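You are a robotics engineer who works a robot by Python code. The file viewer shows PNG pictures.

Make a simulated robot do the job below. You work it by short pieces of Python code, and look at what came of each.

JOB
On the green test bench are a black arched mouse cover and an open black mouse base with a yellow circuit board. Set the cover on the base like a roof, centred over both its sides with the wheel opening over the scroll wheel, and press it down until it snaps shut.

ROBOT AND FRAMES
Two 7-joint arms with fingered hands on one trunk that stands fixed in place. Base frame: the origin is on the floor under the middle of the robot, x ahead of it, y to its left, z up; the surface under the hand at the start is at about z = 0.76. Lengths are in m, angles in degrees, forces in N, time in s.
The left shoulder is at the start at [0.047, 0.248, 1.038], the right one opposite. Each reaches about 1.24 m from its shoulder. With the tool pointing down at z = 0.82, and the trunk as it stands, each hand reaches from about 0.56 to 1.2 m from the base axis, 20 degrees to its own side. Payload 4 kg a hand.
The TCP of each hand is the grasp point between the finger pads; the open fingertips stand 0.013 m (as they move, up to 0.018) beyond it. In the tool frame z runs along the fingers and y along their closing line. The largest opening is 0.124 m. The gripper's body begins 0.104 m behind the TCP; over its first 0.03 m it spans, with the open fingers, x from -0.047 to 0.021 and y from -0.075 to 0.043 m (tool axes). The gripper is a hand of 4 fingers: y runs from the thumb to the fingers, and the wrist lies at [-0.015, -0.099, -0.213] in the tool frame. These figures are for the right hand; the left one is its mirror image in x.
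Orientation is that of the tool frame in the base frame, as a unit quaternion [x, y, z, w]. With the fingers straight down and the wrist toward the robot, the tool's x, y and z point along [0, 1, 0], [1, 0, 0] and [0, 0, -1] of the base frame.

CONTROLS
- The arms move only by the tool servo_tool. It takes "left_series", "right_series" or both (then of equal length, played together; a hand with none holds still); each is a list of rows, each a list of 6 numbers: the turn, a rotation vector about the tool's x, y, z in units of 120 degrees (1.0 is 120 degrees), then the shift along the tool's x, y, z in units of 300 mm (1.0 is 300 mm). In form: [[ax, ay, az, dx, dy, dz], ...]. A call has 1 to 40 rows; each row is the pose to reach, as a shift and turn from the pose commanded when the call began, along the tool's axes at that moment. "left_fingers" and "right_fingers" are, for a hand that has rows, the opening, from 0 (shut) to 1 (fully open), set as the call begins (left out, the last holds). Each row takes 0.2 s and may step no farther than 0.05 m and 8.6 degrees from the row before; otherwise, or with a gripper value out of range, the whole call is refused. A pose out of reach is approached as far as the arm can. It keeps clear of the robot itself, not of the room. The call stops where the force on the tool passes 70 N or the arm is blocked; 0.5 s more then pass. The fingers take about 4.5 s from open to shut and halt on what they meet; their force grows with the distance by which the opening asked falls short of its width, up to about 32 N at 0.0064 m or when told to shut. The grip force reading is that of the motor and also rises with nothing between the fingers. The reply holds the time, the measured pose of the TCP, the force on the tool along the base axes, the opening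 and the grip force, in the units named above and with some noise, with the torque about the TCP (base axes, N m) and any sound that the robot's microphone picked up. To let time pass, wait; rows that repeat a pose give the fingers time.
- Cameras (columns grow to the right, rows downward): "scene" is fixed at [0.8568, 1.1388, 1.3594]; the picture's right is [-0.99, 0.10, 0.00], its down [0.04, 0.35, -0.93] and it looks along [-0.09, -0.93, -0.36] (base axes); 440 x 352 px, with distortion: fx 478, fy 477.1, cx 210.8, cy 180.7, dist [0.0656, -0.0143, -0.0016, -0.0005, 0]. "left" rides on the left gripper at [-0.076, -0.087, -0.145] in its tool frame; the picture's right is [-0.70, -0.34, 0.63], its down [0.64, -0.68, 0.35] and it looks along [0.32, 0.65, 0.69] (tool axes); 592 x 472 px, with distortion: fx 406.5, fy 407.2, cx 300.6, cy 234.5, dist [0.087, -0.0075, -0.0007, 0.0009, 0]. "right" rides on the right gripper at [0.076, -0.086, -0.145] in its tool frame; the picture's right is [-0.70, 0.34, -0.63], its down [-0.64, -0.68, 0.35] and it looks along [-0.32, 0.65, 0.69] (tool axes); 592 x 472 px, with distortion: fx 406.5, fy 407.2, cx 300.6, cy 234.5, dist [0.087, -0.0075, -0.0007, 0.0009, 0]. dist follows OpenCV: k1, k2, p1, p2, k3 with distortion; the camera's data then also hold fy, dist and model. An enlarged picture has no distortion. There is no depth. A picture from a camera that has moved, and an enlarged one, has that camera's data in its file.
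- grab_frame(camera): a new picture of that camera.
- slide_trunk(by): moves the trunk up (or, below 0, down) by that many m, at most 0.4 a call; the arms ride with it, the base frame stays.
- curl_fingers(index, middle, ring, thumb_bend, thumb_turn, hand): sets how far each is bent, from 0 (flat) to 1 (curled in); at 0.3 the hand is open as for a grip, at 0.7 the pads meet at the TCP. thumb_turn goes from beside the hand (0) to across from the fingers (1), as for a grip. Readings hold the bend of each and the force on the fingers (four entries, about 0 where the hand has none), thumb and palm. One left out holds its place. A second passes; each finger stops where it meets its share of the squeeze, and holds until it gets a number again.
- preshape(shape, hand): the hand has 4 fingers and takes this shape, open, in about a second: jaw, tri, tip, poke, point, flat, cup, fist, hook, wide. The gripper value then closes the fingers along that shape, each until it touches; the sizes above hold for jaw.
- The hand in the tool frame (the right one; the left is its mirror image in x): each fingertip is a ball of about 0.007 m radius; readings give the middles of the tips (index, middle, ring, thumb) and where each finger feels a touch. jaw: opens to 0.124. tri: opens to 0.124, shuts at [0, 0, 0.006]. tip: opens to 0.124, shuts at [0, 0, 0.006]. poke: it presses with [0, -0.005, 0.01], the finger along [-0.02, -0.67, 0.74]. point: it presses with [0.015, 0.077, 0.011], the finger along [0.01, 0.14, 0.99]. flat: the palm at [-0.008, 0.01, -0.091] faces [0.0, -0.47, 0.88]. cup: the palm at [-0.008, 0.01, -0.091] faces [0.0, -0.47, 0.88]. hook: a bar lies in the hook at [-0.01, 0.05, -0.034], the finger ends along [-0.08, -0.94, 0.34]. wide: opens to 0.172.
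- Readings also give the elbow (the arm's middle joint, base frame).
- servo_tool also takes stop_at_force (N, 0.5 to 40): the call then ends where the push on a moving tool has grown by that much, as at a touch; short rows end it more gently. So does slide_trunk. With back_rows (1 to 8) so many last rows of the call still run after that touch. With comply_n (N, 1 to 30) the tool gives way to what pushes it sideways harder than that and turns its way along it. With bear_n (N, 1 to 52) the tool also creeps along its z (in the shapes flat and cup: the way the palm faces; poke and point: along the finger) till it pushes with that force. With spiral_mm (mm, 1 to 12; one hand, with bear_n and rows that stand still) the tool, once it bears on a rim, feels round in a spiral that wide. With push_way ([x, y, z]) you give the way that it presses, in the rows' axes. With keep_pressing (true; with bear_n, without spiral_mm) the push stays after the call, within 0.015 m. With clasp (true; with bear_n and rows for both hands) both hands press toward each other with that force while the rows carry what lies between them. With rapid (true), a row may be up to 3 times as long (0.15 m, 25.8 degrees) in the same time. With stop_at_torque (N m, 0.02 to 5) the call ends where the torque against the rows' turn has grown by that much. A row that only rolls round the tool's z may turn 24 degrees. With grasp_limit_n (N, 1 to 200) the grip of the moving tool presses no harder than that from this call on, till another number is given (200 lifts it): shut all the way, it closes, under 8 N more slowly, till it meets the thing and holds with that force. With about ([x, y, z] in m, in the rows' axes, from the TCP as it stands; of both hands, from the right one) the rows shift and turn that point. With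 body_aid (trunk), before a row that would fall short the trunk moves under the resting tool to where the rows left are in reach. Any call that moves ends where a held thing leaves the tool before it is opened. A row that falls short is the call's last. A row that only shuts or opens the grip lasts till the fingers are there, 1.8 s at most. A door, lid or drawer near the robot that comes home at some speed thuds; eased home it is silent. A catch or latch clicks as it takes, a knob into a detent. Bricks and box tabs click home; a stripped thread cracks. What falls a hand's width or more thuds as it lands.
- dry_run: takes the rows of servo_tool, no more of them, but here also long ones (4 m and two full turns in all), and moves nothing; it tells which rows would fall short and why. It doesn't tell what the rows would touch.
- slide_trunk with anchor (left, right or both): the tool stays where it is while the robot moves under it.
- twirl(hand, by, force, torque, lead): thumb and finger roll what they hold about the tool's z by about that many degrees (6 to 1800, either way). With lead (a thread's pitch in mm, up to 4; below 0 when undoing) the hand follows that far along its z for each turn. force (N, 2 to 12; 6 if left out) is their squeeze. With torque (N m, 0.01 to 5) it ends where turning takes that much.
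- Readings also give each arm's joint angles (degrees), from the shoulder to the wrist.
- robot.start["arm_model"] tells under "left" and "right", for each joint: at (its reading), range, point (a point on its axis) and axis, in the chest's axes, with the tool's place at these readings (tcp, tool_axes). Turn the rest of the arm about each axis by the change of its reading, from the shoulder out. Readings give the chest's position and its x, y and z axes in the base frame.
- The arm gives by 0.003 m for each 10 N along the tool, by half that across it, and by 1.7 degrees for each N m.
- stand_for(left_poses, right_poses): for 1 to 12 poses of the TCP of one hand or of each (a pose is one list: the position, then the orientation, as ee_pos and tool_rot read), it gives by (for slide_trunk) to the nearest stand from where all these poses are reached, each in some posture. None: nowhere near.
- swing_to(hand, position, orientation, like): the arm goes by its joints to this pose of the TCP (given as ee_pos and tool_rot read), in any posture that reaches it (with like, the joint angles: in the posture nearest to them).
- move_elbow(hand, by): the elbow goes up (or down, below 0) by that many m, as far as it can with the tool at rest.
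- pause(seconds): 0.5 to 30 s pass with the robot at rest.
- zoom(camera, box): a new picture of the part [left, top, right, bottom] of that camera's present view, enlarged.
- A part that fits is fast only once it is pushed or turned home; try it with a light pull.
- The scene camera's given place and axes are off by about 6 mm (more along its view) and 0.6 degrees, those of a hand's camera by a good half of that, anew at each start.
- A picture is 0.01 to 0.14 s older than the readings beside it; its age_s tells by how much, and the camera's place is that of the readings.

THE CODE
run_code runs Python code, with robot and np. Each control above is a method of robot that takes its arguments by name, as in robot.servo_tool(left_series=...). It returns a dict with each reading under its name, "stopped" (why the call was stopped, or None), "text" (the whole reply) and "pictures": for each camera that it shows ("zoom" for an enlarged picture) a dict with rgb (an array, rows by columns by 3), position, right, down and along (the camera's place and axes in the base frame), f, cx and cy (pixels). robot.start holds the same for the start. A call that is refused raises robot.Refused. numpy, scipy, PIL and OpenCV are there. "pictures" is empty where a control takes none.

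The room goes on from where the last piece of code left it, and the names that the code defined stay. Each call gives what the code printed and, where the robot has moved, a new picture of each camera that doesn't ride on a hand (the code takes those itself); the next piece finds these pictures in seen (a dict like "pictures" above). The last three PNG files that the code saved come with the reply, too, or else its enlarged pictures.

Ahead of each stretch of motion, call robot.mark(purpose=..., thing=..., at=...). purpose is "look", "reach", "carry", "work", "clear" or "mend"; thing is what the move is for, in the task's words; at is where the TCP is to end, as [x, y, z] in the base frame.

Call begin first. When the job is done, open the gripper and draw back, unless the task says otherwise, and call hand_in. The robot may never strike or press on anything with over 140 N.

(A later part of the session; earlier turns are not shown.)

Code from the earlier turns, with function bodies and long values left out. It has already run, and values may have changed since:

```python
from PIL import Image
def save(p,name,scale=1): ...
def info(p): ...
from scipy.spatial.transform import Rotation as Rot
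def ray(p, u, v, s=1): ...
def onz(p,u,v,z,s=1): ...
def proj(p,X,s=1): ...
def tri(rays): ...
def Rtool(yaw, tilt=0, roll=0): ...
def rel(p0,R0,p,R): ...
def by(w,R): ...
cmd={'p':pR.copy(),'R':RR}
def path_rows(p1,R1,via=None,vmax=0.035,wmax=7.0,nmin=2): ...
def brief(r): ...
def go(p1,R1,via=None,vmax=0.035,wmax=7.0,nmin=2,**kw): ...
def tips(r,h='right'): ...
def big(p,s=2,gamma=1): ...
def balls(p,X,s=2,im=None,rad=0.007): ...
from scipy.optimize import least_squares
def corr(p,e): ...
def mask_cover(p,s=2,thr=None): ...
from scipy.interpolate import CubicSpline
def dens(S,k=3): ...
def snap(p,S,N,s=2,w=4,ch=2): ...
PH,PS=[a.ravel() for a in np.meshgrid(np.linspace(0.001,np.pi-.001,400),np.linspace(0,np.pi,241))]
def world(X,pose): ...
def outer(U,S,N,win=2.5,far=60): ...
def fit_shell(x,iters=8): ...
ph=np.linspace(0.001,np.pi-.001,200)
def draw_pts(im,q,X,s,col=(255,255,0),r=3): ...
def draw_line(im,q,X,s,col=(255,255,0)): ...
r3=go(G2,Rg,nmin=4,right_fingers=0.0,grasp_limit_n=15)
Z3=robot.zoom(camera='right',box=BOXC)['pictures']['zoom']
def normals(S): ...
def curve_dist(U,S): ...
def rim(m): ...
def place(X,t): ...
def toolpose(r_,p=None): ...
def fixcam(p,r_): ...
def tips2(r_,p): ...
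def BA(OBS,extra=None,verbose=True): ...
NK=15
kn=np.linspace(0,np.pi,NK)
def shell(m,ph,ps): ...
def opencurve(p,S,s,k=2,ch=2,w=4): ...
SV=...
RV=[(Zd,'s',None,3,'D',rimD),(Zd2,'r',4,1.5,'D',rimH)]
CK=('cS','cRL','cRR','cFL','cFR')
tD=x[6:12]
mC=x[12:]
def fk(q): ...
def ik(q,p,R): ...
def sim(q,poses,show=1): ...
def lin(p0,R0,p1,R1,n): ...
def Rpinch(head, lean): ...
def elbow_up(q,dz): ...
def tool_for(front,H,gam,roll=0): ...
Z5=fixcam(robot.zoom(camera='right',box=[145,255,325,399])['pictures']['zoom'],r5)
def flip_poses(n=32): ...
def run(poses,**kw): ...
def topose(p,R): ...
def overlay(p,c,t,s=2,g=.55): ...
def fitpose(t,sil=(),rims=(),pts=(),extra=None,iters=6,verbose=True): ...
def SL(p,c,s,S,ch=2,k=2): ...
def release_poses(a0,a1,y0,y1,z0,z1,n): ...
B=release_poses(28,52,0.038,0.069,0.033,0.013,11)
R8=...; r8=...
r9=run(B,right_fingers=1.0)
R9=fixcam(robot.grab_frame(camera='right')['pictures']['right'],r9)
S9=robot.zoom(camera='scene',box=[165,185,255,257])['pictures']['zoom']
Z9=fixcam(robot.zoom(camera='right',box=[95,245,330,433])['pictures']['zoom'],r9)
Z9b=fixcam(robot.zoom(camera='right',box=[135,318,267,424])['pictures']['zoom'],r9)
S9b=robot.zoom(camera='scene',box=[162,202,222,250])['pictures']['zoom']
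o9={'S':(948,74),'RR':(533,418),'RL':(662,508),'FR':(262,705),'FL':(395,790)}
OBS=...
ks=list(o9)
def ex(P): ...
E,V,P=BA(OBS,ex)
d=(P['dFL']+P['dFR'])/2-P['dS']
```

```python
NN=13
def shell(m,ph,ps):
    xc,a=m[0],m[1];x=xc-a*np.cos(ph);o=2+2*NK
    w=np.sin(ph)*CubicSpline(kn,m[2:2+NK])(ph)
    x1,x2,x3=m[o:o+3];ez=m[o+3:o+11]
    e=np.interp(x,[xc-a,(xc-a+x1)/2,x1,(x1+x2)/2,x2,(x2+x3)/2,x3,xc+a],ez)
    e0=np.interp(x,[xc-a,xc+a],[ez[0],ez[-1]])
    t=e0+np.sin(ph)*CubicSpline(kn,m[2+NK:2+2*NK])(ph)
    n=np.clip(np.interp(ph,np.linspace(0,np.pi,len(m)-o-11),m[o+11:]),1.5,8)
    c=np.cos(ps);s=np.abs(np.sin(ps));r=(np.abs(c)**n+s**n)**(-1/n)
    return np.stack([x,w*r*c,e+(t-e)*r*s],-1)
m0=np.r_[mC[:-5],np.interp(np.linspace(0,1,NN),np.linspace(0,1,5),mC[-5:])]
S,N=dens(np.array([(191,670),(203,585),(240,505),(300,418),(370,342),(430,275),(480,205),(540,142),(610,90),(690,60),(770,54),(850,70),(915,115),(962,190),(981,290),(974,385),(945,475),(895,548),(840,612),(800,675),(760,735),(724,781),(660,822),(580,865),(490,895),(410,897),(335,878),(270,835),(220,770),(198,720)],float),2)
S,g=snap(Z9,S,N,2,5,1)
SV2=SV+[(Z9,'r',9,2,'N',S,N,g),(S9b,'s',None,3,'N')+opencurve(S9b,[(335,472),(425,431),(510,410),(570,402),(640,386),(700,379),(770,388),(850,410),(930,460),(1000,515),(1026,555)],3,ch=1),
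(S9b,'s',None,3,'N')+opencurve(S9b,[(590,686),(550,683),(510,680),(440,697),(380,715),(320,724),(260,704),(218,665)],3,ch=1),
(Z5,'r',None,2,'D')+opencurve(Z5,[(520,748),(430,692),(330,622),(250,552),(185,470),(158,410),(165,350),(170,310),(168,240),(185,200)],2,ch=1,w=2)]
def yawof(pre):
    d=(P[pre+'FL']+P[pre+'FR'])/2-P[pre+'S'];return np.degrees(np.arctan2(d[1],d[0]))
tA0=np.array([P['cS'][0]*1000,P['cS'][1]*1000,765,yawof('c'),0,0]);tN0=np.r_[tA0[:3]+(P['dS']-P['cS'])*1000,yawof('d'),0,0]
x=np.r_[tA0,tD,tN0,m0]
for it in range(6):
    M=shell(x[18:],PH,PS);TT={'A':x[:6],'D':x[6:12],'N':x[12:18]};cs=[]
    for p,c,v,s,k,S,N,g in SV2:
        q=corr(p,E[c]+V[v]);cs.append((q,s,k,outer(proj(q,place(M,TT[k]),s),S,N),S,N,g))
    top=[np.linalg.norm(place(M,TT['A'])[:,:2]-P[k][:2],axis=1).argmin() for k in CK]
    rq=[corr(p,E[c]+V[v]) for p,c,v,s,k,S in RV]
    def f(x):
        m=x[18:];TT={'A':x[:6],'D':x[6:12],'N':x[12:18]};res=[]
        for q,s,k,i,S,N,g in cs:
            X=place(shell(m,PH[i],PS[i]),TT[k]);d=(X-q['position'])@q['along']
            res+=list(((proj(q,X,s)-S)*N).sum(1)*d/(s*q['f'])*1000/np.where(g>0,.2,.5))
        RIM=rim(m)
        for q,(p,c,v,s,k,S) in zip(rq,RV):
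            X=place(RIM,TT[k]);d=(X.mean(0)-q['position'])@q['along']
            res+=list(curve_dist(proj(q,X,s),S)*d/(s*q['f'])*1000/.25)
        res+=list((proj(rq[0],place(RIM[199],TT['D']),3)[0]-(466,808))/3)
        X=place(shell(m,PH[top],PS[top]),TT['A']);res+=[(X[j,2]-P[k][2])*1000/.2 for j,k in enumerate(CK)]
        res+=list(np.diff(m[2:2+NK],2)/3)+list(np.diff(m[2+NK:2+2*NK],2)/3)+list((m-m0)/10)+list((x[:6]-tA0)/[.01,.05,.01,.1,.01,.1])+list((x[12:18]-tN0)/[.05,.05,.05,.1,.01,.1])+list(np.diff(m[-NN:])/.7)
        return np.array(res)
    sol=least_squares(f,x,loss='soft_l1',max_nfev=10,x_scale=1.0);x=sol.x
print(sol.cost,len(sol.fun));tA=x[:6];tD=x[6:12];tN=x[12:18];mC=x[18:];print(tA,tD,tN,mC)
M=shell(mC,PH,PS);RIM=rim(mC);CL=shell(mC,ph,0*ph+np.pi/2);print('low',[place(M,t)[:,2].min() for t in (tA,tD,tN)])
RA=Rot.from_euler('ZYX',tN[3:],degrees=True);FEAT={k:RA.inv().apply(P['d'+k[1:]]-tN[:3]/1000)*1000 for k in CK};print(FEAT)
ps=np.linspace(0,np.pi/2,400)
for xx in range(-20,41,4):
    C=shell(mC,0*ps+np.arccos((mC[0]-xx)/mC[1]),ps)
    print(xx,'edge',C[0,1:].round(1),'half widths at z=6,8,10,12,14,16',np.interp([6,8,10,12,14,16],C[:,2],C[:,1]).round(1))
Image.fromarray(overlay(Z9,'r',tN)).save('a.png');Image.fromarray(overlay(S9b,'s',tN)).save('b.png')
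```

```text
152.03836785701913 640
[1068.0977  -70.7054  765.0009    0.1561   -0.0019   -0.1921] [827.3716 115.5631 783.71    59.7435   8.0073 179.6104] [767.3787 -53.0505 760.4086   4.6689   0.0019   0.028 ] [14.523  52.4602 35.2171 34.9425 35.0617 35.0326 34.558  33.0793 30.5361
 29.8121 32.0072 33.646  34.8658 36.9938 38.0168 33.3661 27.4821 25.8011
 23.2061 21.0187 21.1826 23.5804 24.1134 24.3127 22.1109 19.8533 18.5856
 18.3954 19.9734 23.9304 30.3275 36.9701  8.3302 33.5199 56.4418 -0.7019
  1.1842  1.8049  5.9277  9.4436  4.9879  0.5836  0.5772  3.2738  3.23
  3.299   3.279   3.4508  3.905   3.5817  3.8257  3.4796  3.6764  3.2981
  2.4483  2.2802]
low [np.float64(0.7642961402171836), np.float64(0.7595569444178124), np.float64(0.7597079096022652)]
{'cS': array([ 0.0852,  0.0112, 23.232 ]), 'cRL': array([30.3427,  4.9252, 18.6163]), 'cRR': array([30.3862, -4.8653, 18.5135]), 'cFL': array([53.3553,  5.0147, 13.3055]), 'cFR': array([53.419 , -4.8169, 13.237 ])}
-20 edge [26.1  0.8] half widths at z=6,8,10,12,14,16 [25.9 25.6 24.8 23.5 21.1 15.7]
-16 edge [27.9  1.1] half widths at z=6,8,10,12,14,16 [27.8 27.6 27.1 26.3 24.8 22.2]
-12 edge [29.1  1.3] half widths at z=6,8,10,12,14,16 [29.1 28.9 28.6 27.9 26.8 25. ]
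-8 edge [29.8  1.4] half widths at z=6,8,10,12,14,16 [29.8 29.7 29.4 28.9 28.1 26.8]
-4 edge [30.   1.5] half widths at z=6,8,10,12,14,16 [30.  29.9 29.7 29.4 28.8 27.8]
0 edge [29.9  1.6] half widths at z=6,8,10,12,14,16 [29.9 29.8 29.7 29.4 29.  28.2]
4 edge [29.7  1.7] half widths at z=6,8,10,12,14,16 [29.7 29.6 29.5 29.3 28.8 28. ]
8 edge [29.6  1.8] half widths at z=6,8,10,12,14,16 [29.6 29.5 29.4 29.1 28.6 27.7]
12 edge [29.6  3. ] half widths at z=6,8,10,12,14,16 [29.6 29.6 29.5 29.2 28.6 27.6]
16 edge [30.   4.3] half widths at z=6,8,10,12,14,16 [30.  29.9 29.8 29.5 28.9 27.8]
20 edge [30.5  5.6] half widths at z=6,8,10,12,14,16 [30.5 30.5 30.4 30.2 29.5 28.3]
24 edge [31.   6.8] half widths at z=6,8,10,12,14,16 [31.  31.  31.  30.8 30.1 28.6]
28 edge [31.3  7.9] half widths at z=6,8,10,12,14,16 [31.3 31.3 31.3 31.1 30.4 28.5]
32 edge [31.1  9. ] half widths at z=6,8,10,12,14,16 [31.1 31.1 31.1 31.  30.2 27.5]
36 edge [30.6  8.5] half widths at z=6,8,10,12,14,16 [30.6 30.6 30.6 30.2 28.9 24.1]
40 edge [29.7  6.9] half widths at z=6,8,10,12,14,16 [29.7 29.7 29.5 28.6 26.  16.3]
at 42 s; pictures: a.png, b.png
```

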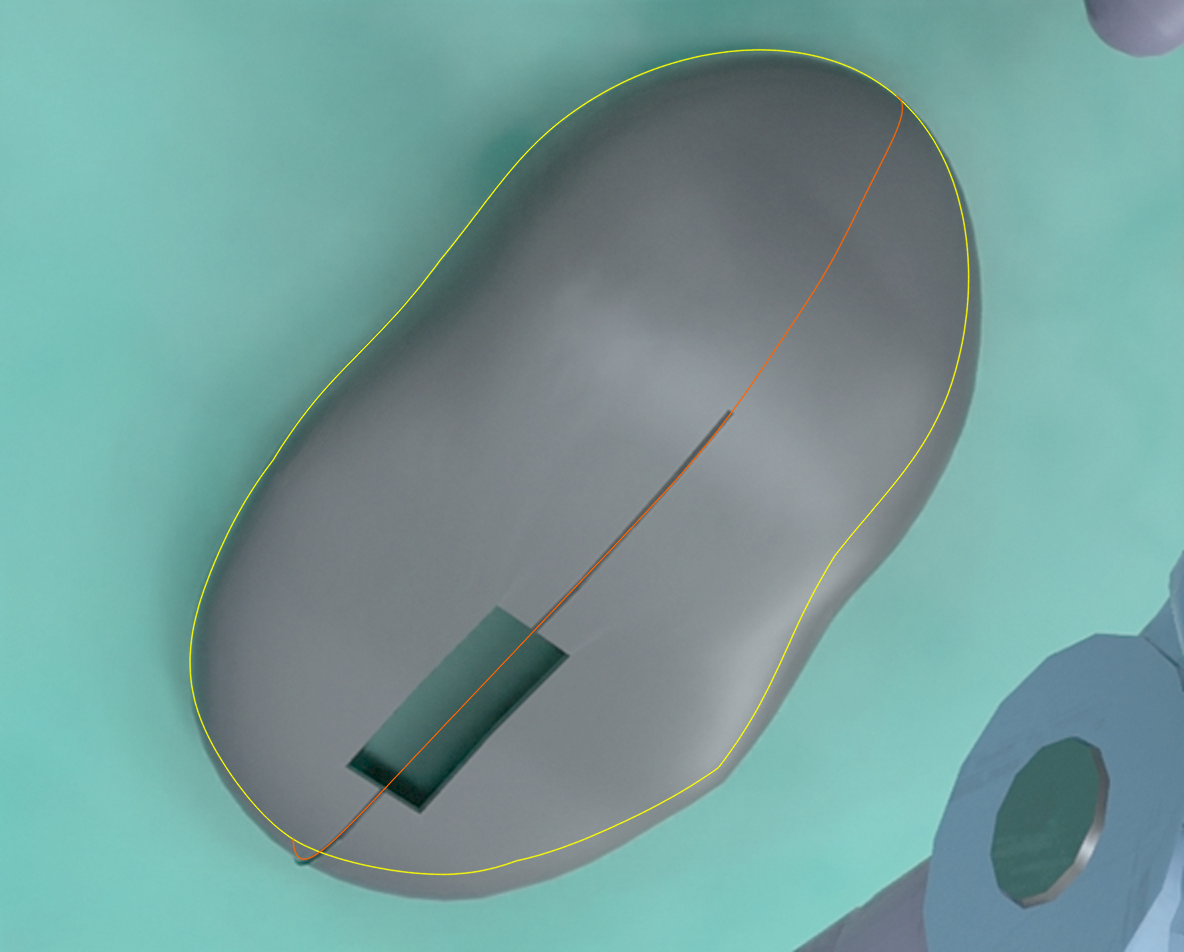

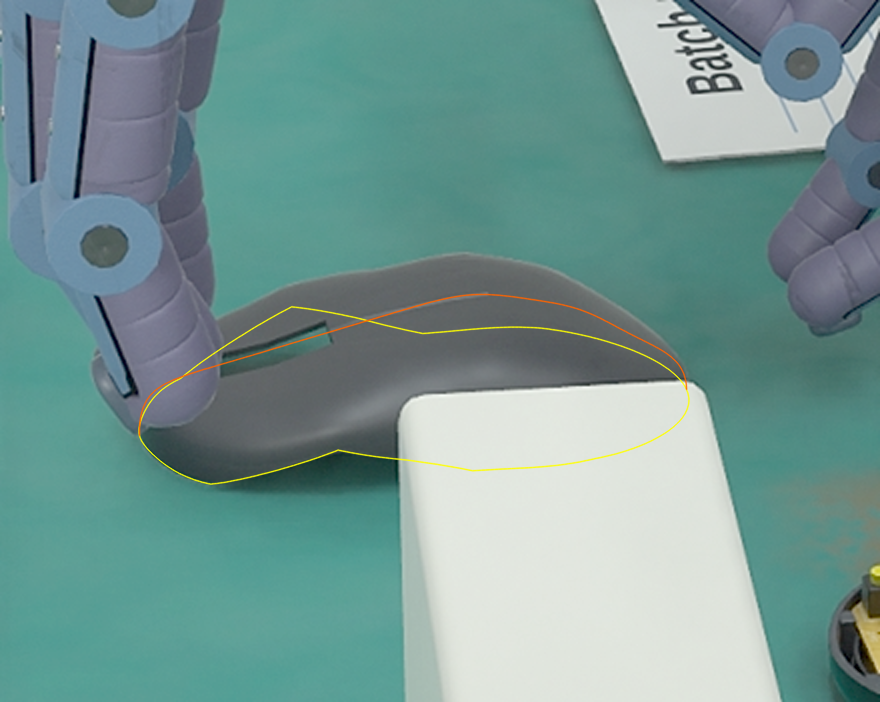

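```python
robot.mark(purpose='mend',thing='mouse cover',at=[0.778,-0.094,0.776])
r10=robot.curl_fingers(index=0.25,middle=0.25,thumb_bend=0.76,hand='right');brief(r10)
S10=robot.zoom(camera='scene',box=[180,165,260,229])['pictures']['zoom'];Image.fromarray(big(S10,3,.7)).save('b.png')
R10=fixcam(robot.grab_frame(camera='right')['pictures']['right'],r10);Image.fromarray(big(R10,1.5,.7)).save('a.png')
```

```text
stopped: None
clock: 42.6
right_ee_pos: [0.7597, -0.0547, 0.8232]
right_tool_rot: [0.703, -0.651, 0.193, -0.21]
right_wrist_force: [0.1, -0.3, 0.1]
right_mean force: [-0.04, -0.01, 0.04]
right_ft_torque: [-0.03, -0.01, 0.01]
right_grip_width: 0.129
right_grasp_force: 0.2
right_shape: fingers
right_bend: [0.25, 0.26, 0.95, 0.32, 0.98]
right_finger forces: [0.0, 0.0, 0.1, 0.1, 0.0, 0.1]
right_fingertips: [[0.008, 0.0785, 0.0028], [-0.0083, 0.0768, 0.0039], [-0.024, -0.0111, -0.0669], [0.0009, -0.066, 0.0038]]
right_joint angles: [116.1, 28.5, -107.9, 99.6, 105.5, -79.4, -117.6]
right_elbow: [0.5055, -0.4655, 1.155]
trunk travel left (down, up): [-0.204, 0.274]
chest position: [0.0153, 0.0005, 1.0426]
chest axes: [[0.9826, -0.0002, -0.1857], [0.0, 1.0, -0.0013], [0.1857, 0.0013, 0.9826]]
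at 43 s; pictures: scene, b.png, a.png
```

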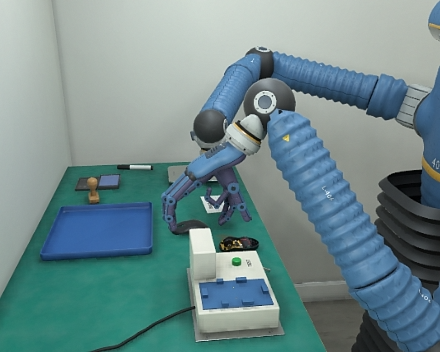

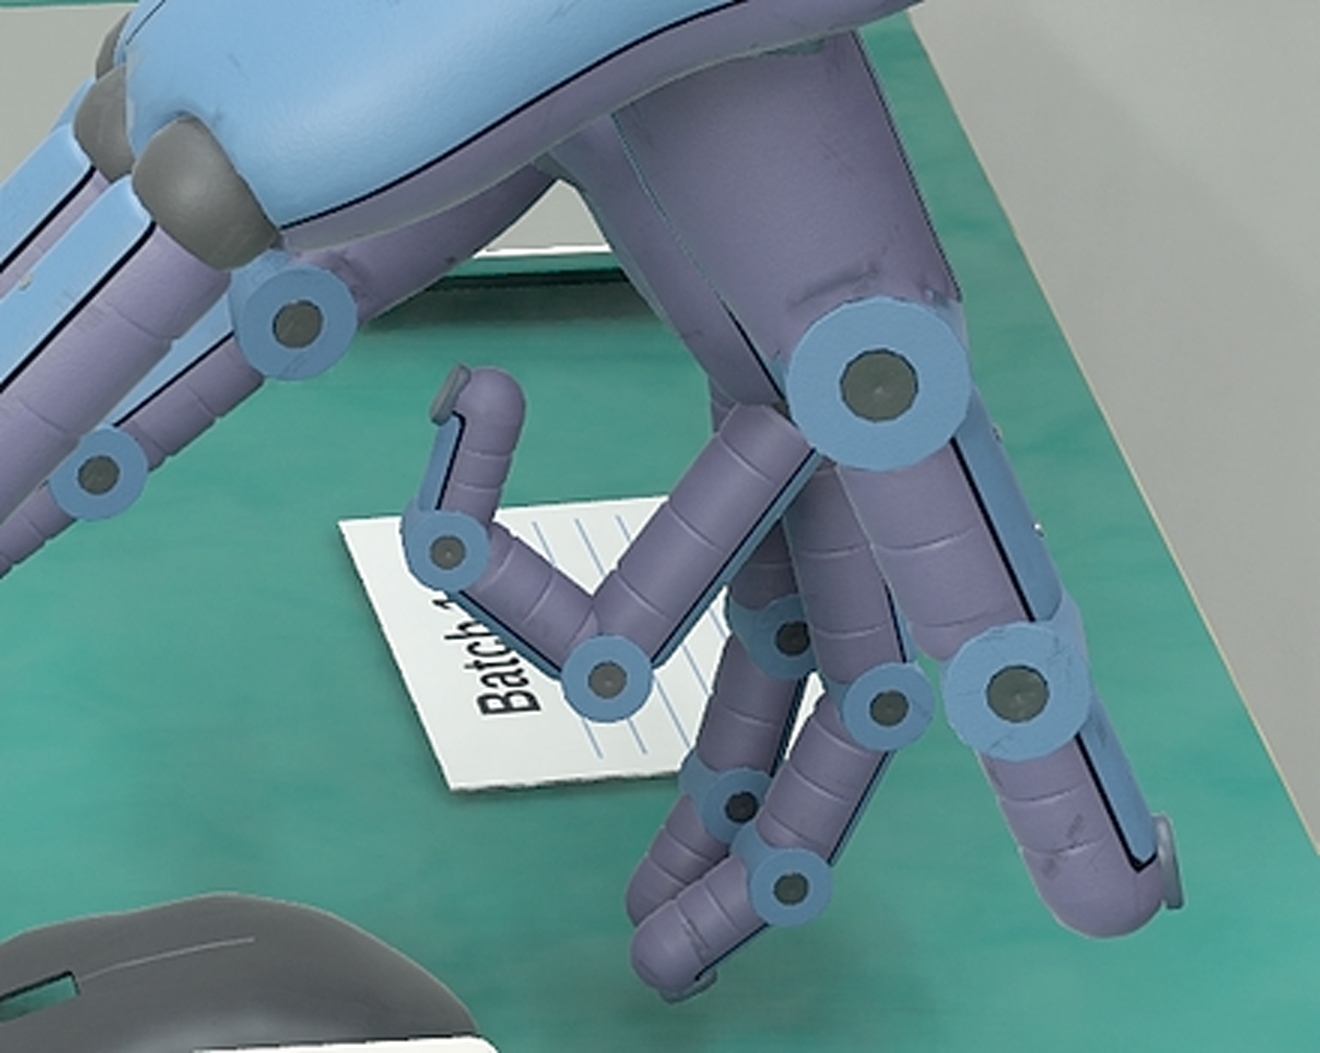

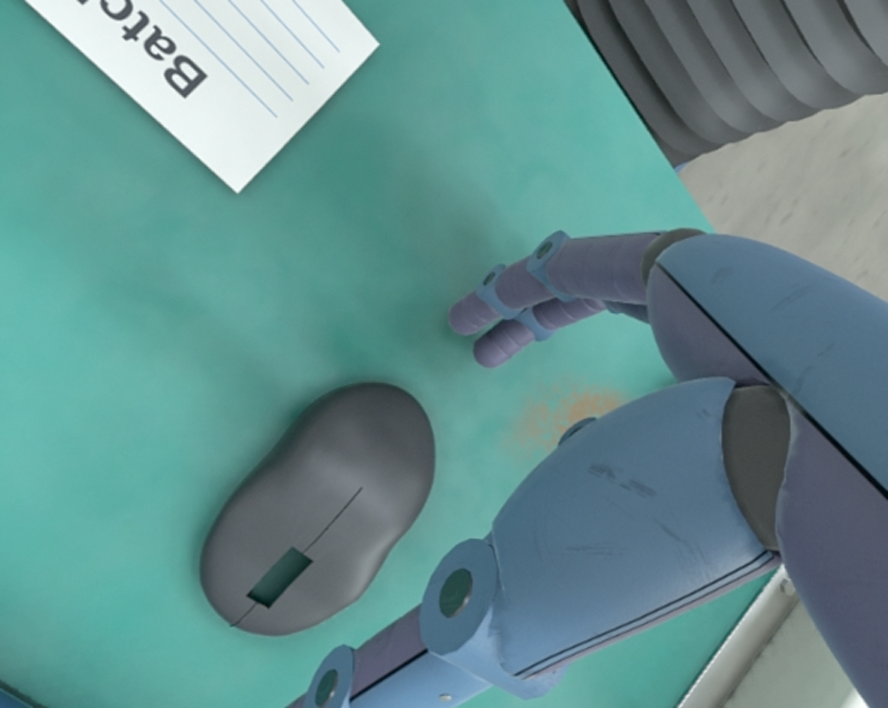

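```python
g=robot.grab_frame(camera='right');print(g['text']);Image.fromarray(big(g['pictures']['right'],1.2,.7)).save('a.png')
```

```text
taken
at 43 s; pictures: a.png
```

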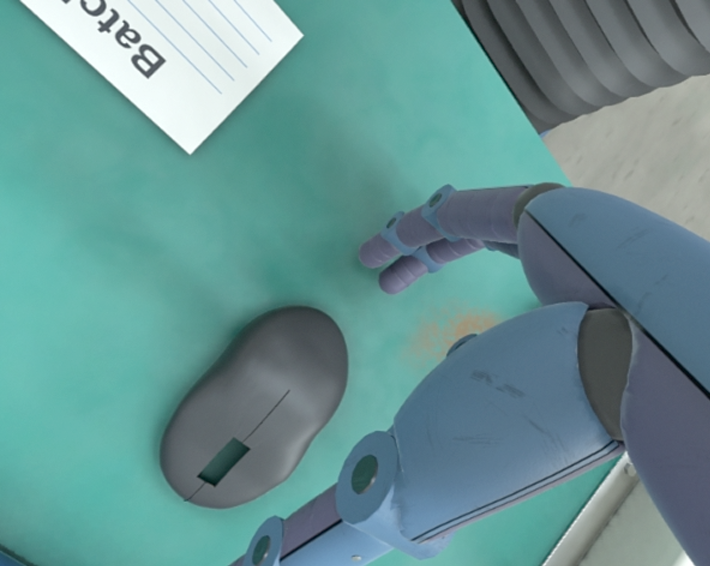

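```python
r10=robot.curl_fingers(thumb_bend=0.76,hand='right');brief(r10)
S10=robot.zoom(camera='scene',box=[180,165,260,229])['pictures']['zoom'];Image.fromarray(big(S10,3,.7)).save('b.png')
R10=fixcam(robot.grab_frame(camera='right')['pictures']['right'],r10);Image.fromarray(big(R10,1.5,.7)).save('a.png')
```

```text
stopped: None
clock: 43.8
right_ee_pos: [0.7597, -0.0547, 0.8233]
right_tool_rot: [0.703, -0.651, 0.193, -0.21]
right_wrist_force: [-0.3, 0.2, -0.5]
right_mean force: [0.15, -0.01, -0.13]
right_ft_torque: [-0.01, -0.03, 0.03]
right_grip_width: 0.106
right_grasp_force: 0.0
right_shape: fingers
right_bend: [0.25, 0.25, 0.95, 0.42, 0.98]
right_finger forces: [0.0, 0.0, 0.0, 0.1, 0.1, 0.0]
right_fingertips: [[0.008, 0.0785, 0.0028], [-0.0091, 0.08, 0.0043], [-0.024, -0.0111, -0.0669], [0.0031, -0.0427, 0.009]]
right_joint angles: [116.1, 28.5, -107.9, 99.6, 105.5, -79.4, -117.6]
right_elbow: [0.5055, -0.4655, 1.155]
trunk travel left (down, up): [-0.204, 0.274]
chest position: [0.0153, 0.0005, 1.0426]
chest axes: [[0.9826, -0.0002, -0.1857], [0.0, 1.0, -0.0013], [0.1857, 0.0013, 0.9826]]
at 44 s; pictures: scene, b.png, a.png
```

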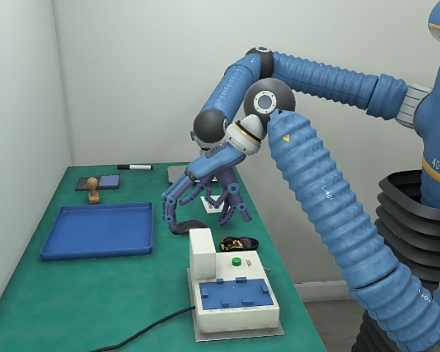

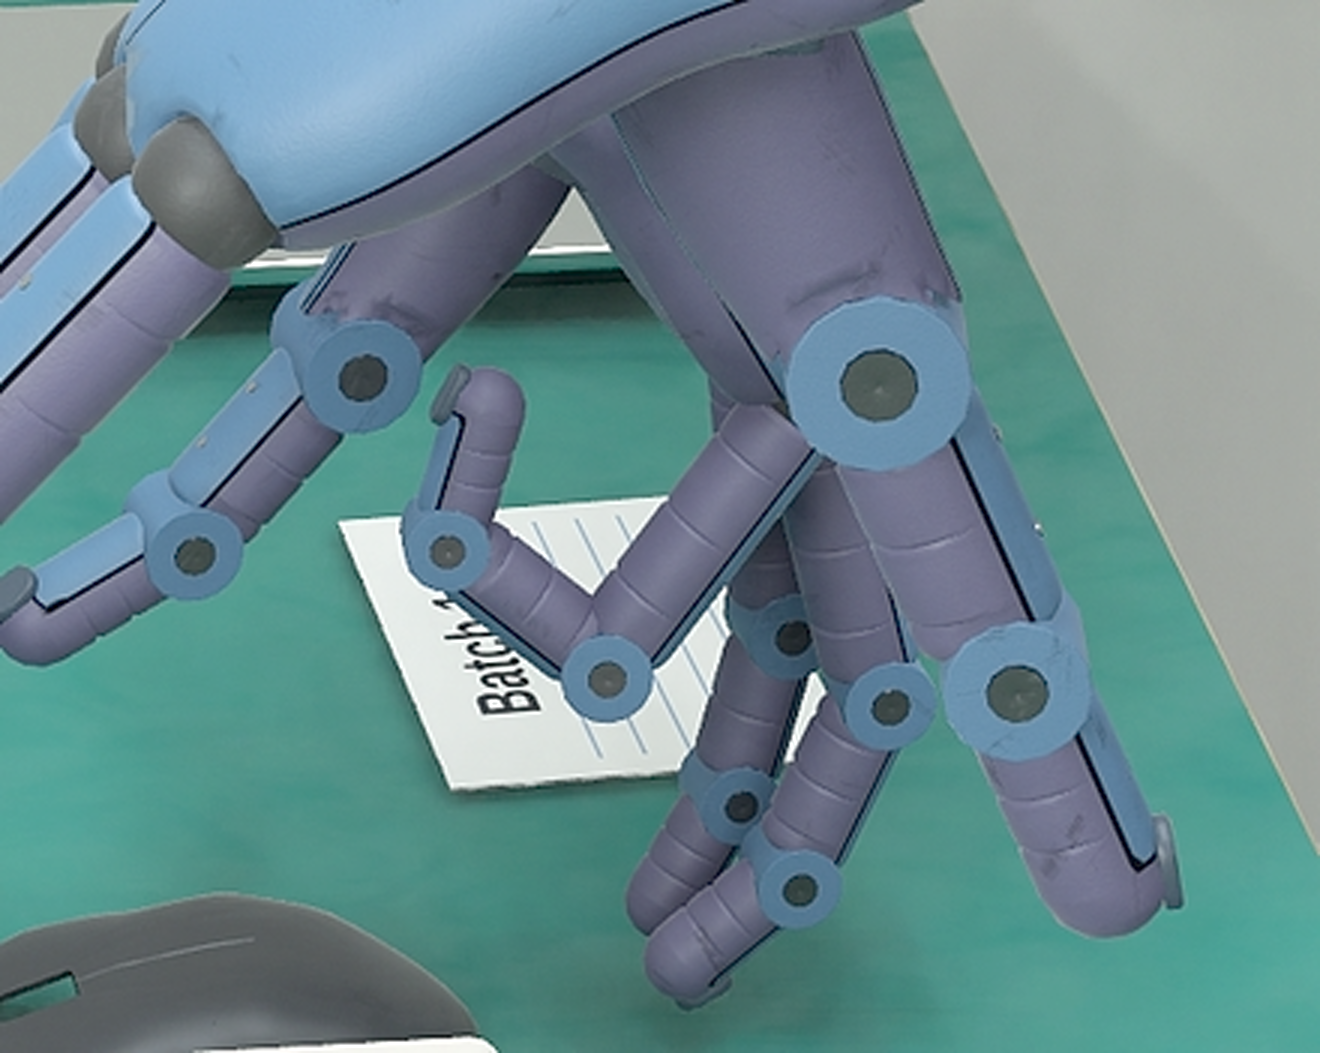

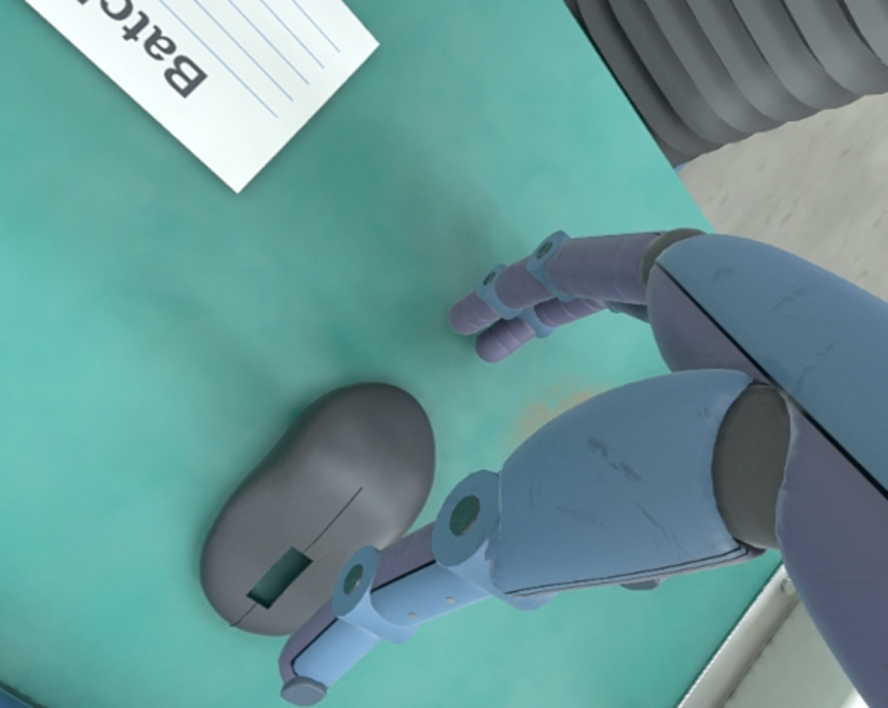

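```python
S10=robot.zoom(camera='scene',box=[180,165,260,229])['pictures']['zoom'];Image.fromarray(big(S10,3,.7)).save('b.png')
R10=fixcam(robot.grab_frame(camera='right')['pictures']['right'],r10);Image.fromarray(big(R10,1.5,.7)).save('a.png')
```

```text
at 44 s; pictures: b.png, a.png
```

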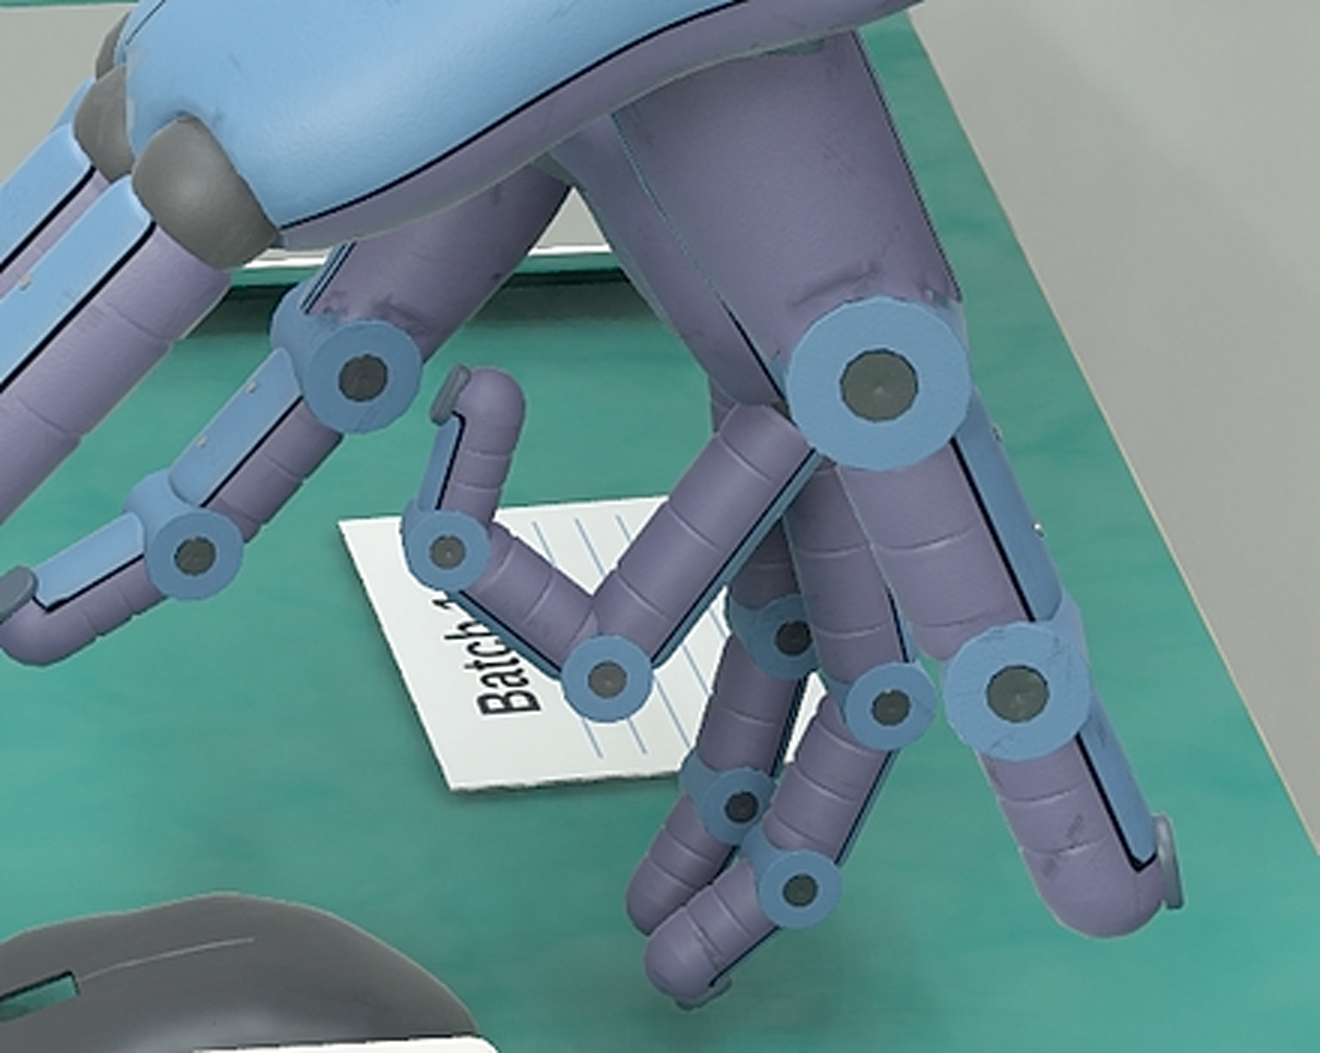

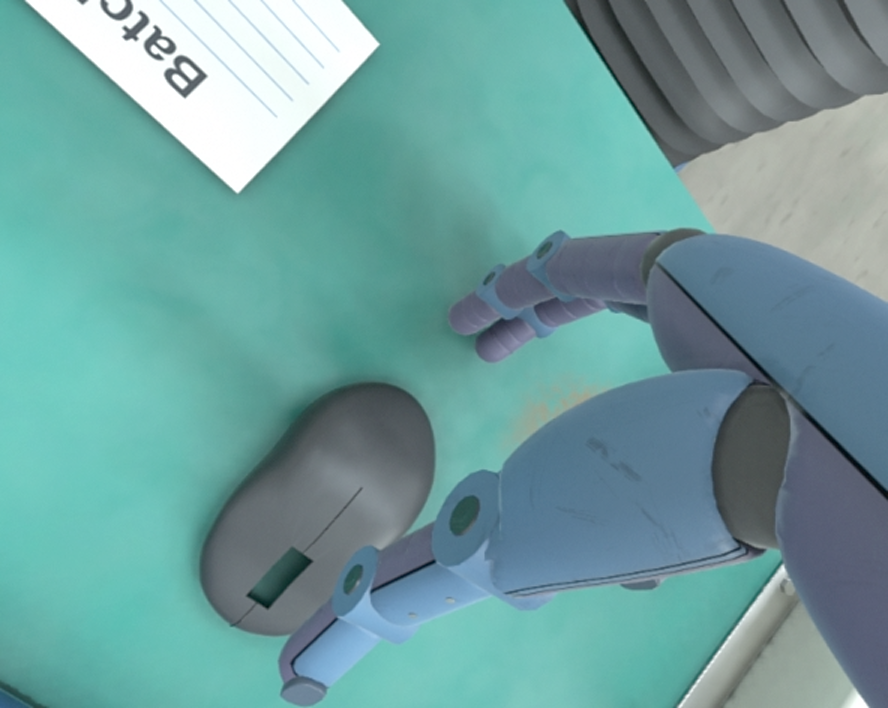

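```python
Rn=Rtool(94.7)
H3=[0.7773,-0.0873,0.815];via=[[0.765,-0.075,0.85]]
rows=path_rows(H3,Rn,via=via,wmax=8)
def rows_to_poses(rows): return [(cmd['p']+cmd['R'].apply(np.array(r[3:])*.3),cmd['R']*Rot.from_rotvec(np.array(r[:3])*120,degrees=True)) for r in rows]
PS_=rows_to_poses(rows);W=place(M[::31],tN)
for p,R in PS_[::2]:
    T=p+R.apply([[0.008,0.079,0.004],[-0.009,0.079,0.004],[0,-0.04,0.009],[0,0.01,0.009]])
    print(T[1],[round(float(np.linalg.norm(W-x,axis=1).min()),3) for x in T])
sim(r10['right_joint angles'],PS_,6)
d=robot.dry_run(right_series=rows)['text'];print(len(rows),d)
if d.startswith('every row'):
    r11=go(H3,Rn,via=via,wmax=8)
    R11=fixcam(robot.grab_frame(camera='right')['pictures']['right'],r11);Image.fromarray(big(R11,1.5,.7)).save('a.png')
```

```text
[ 0.6944 -0.0475  0.7783] [0.039, 0.039, 0.058, 0.029]
[ 0.6952 -0.0412  0.7853] [0.042, 0.042, 0.06, 0.033]
[ 0.699  -0.0321  0.7945] [0.046, 0.046, 0.062, 0.037]
[ 0.7077 -0.0219  0.8038] [0.049, 0.049, 0.063, 0.04]
[ 0.7216 -0.0131  0.8109] [0.05, 0.048, 0.063, 0.04]
[ 0.7391 -0.0076  0.8147] [0.047, 0.046, 0.062, 0.037]
[ 0.7569 -0.0058  0.8149] [0.043, 0.042, 0.06, 0.032]
[ 0.7715 -0.0066  0.8129] [0.039, 0.039, 0.057, 0.027]
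[ 0.7798 -0.0078  0.811 ] [0.036, 0.037, 0.055, 0.024]
0 [ 115.   28. -108.   98.  106.  -79. -117.] elbow [ 0.508 -0.462  1.152] wrist [ 0.727 -0.044  1.057] 0.0
6 [ 114.   30. -105.   93.  118.  -75.  -95.] elbow [ 0.503 -0.48   1.137] wrist [ 0.773 -0.087  1.069] 0.0
12 [ 111.   35. -105.   90.  127.  -62.  -66.] elbow [ 0.486 -0.518  1.114] wrist [ 0.801 -0.159  1.046] 0.0
16 [ 110.   37. -106.   90.  128.  -55.  -55.] elbow [ 0.477 -0.533  1.106] wrist [ 0.8   -0.185  1.028] 0.0
17 every row is in reach
right fingertips at the last pose, as now bent (base frame): [[0.763, -0.01, 0.813], [0.78, -0.007, 0.811], [0.802, -0.096, 0.882], [0.778, -0.131, 0.806]]
stopped: None
clock: 47.8
right_ee_pos: [0.7776, -0.0882, 0.8146]
right_tool_rot: [-0.042, 0.999, -0.001, -0.001]
right_wrist_force: [0.5, 0.6, -0.1]
right_ft_torque: [0.0, -0.02, 0.01]
right_grip_width: 0.0934
right_grasp_force: 0.0
right_shape: fingers
right_bend: [0.25, 0.25, 0.95, 0.41, 0.98]
right_finger forces: [0.1, 0.1, 0.0, 0.0, 0.0, 0.0]
right_fingertips: [[0.008, 0.0785, 0.0028], [-0.0091, 0.08, 0.0043], [-0.024, -0.0111, -0.0669], [0.005, -0.0306, 0.0099]]
right_joint angles: [111.0, 37.5, -106.2, 91.6, 128.0, -55.1, -54.6]
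right_elbow: [0.4757, -0.5384, 1.1099]
right joints allow a turn about the tool's z of: [50.0, -130.0]
trunk travel left (down, up): [-0.204, 0.274]
chest position: [0.0142, 0.0006, 1.0447]
chest axes: [[0.9829, -0.0001, -0.184], [0.0, 1.0, -0.0007], [0.184, 0.0007, 0.9829]]
at 48 s; pictures: scene, a.png
```

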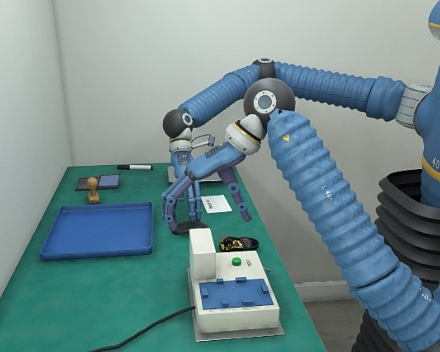

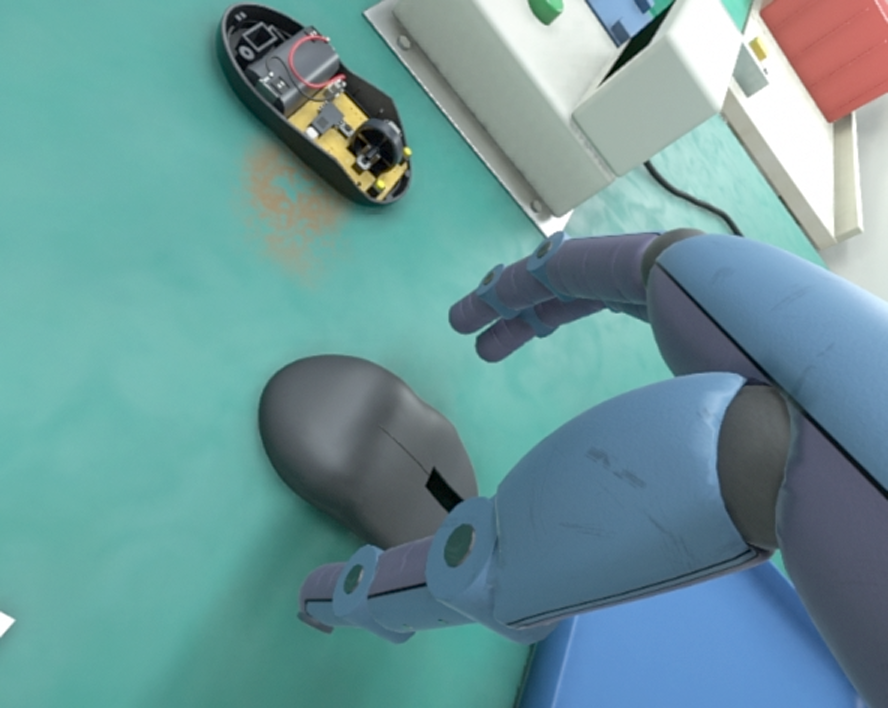

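```python
Z11=fixcam(robot.zoom(camera='right',box=[150,225,410,433])['pictures']['zoom'],r11)
Z11b=fixcam(robot.zoom(camera='right',box=[120,0,305,148])['pictures']['zoom'],r11)
im=overlay(Z11,'r',tN);balls(corr(Z11,E['r']),tips2(r11,R11),2,im,0.008);Image.fromarray(im).save('a.png');Image.fromarray(big(Z11b,2.5,.6)).save('b.png')
def intool(p,r_,uv,s,xplane):
    o,d=ray(corr(p,E['r']),*uv,s);t_,Rq=toolpose(r_,p);o=Rq.inv().apply(o-t_);d=Rq.inv().apply(d);return o+d*(xplane-o[0])/d[0]
for xp in (0.008,0.010,0.012,0.014):
    print(xp,'now IP',intool(R11,r11,(354,578),1.5,xp),'MCP',intool(R11,r11,(459,545),1.5,xp+.001),'| first grip IP',intool(Z3,r3,(560,573),2,xp),'MCP',intool(Z3,r3,(884,395),2,xp+.001))
```

```text
0.008 now IP [ 0.008  -0.0295 -0.0065] MCP [ 0.009  -0.027  -0.0477] | first grip IP [ 0.008 -0.021 -0.009] MCP [ 0.009  -0.0127 -0.0465]
0.01 now IP [ 0.01   -0.0311 -0.0106] MCP [ 0.011  -0.0287 -0.0506] | first grip IP [ 0.01   -0.0229 -0.0131] MCP [ 0.011  -0.0148 -0.0495]
0.012 now IP [ 0.012  -0.0326 -0.0148] MCP [ 0.013  -0.0304 -0.0536] | first grip IP [ 0.012  -0.0247 -0.0171] MCP [ 0.013  -0.0169 -0.0525]
0.014 now IP [ 0.014  -0.0342 -0.0189] MCP [ 0.015  -0.032  -0.0566] | first grip IP [ 0.014  -0.0265 -0.0212] MCP [ 0.015  -0.019  -0.0555]
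at 48 s; pictures: a.png, b.png
```

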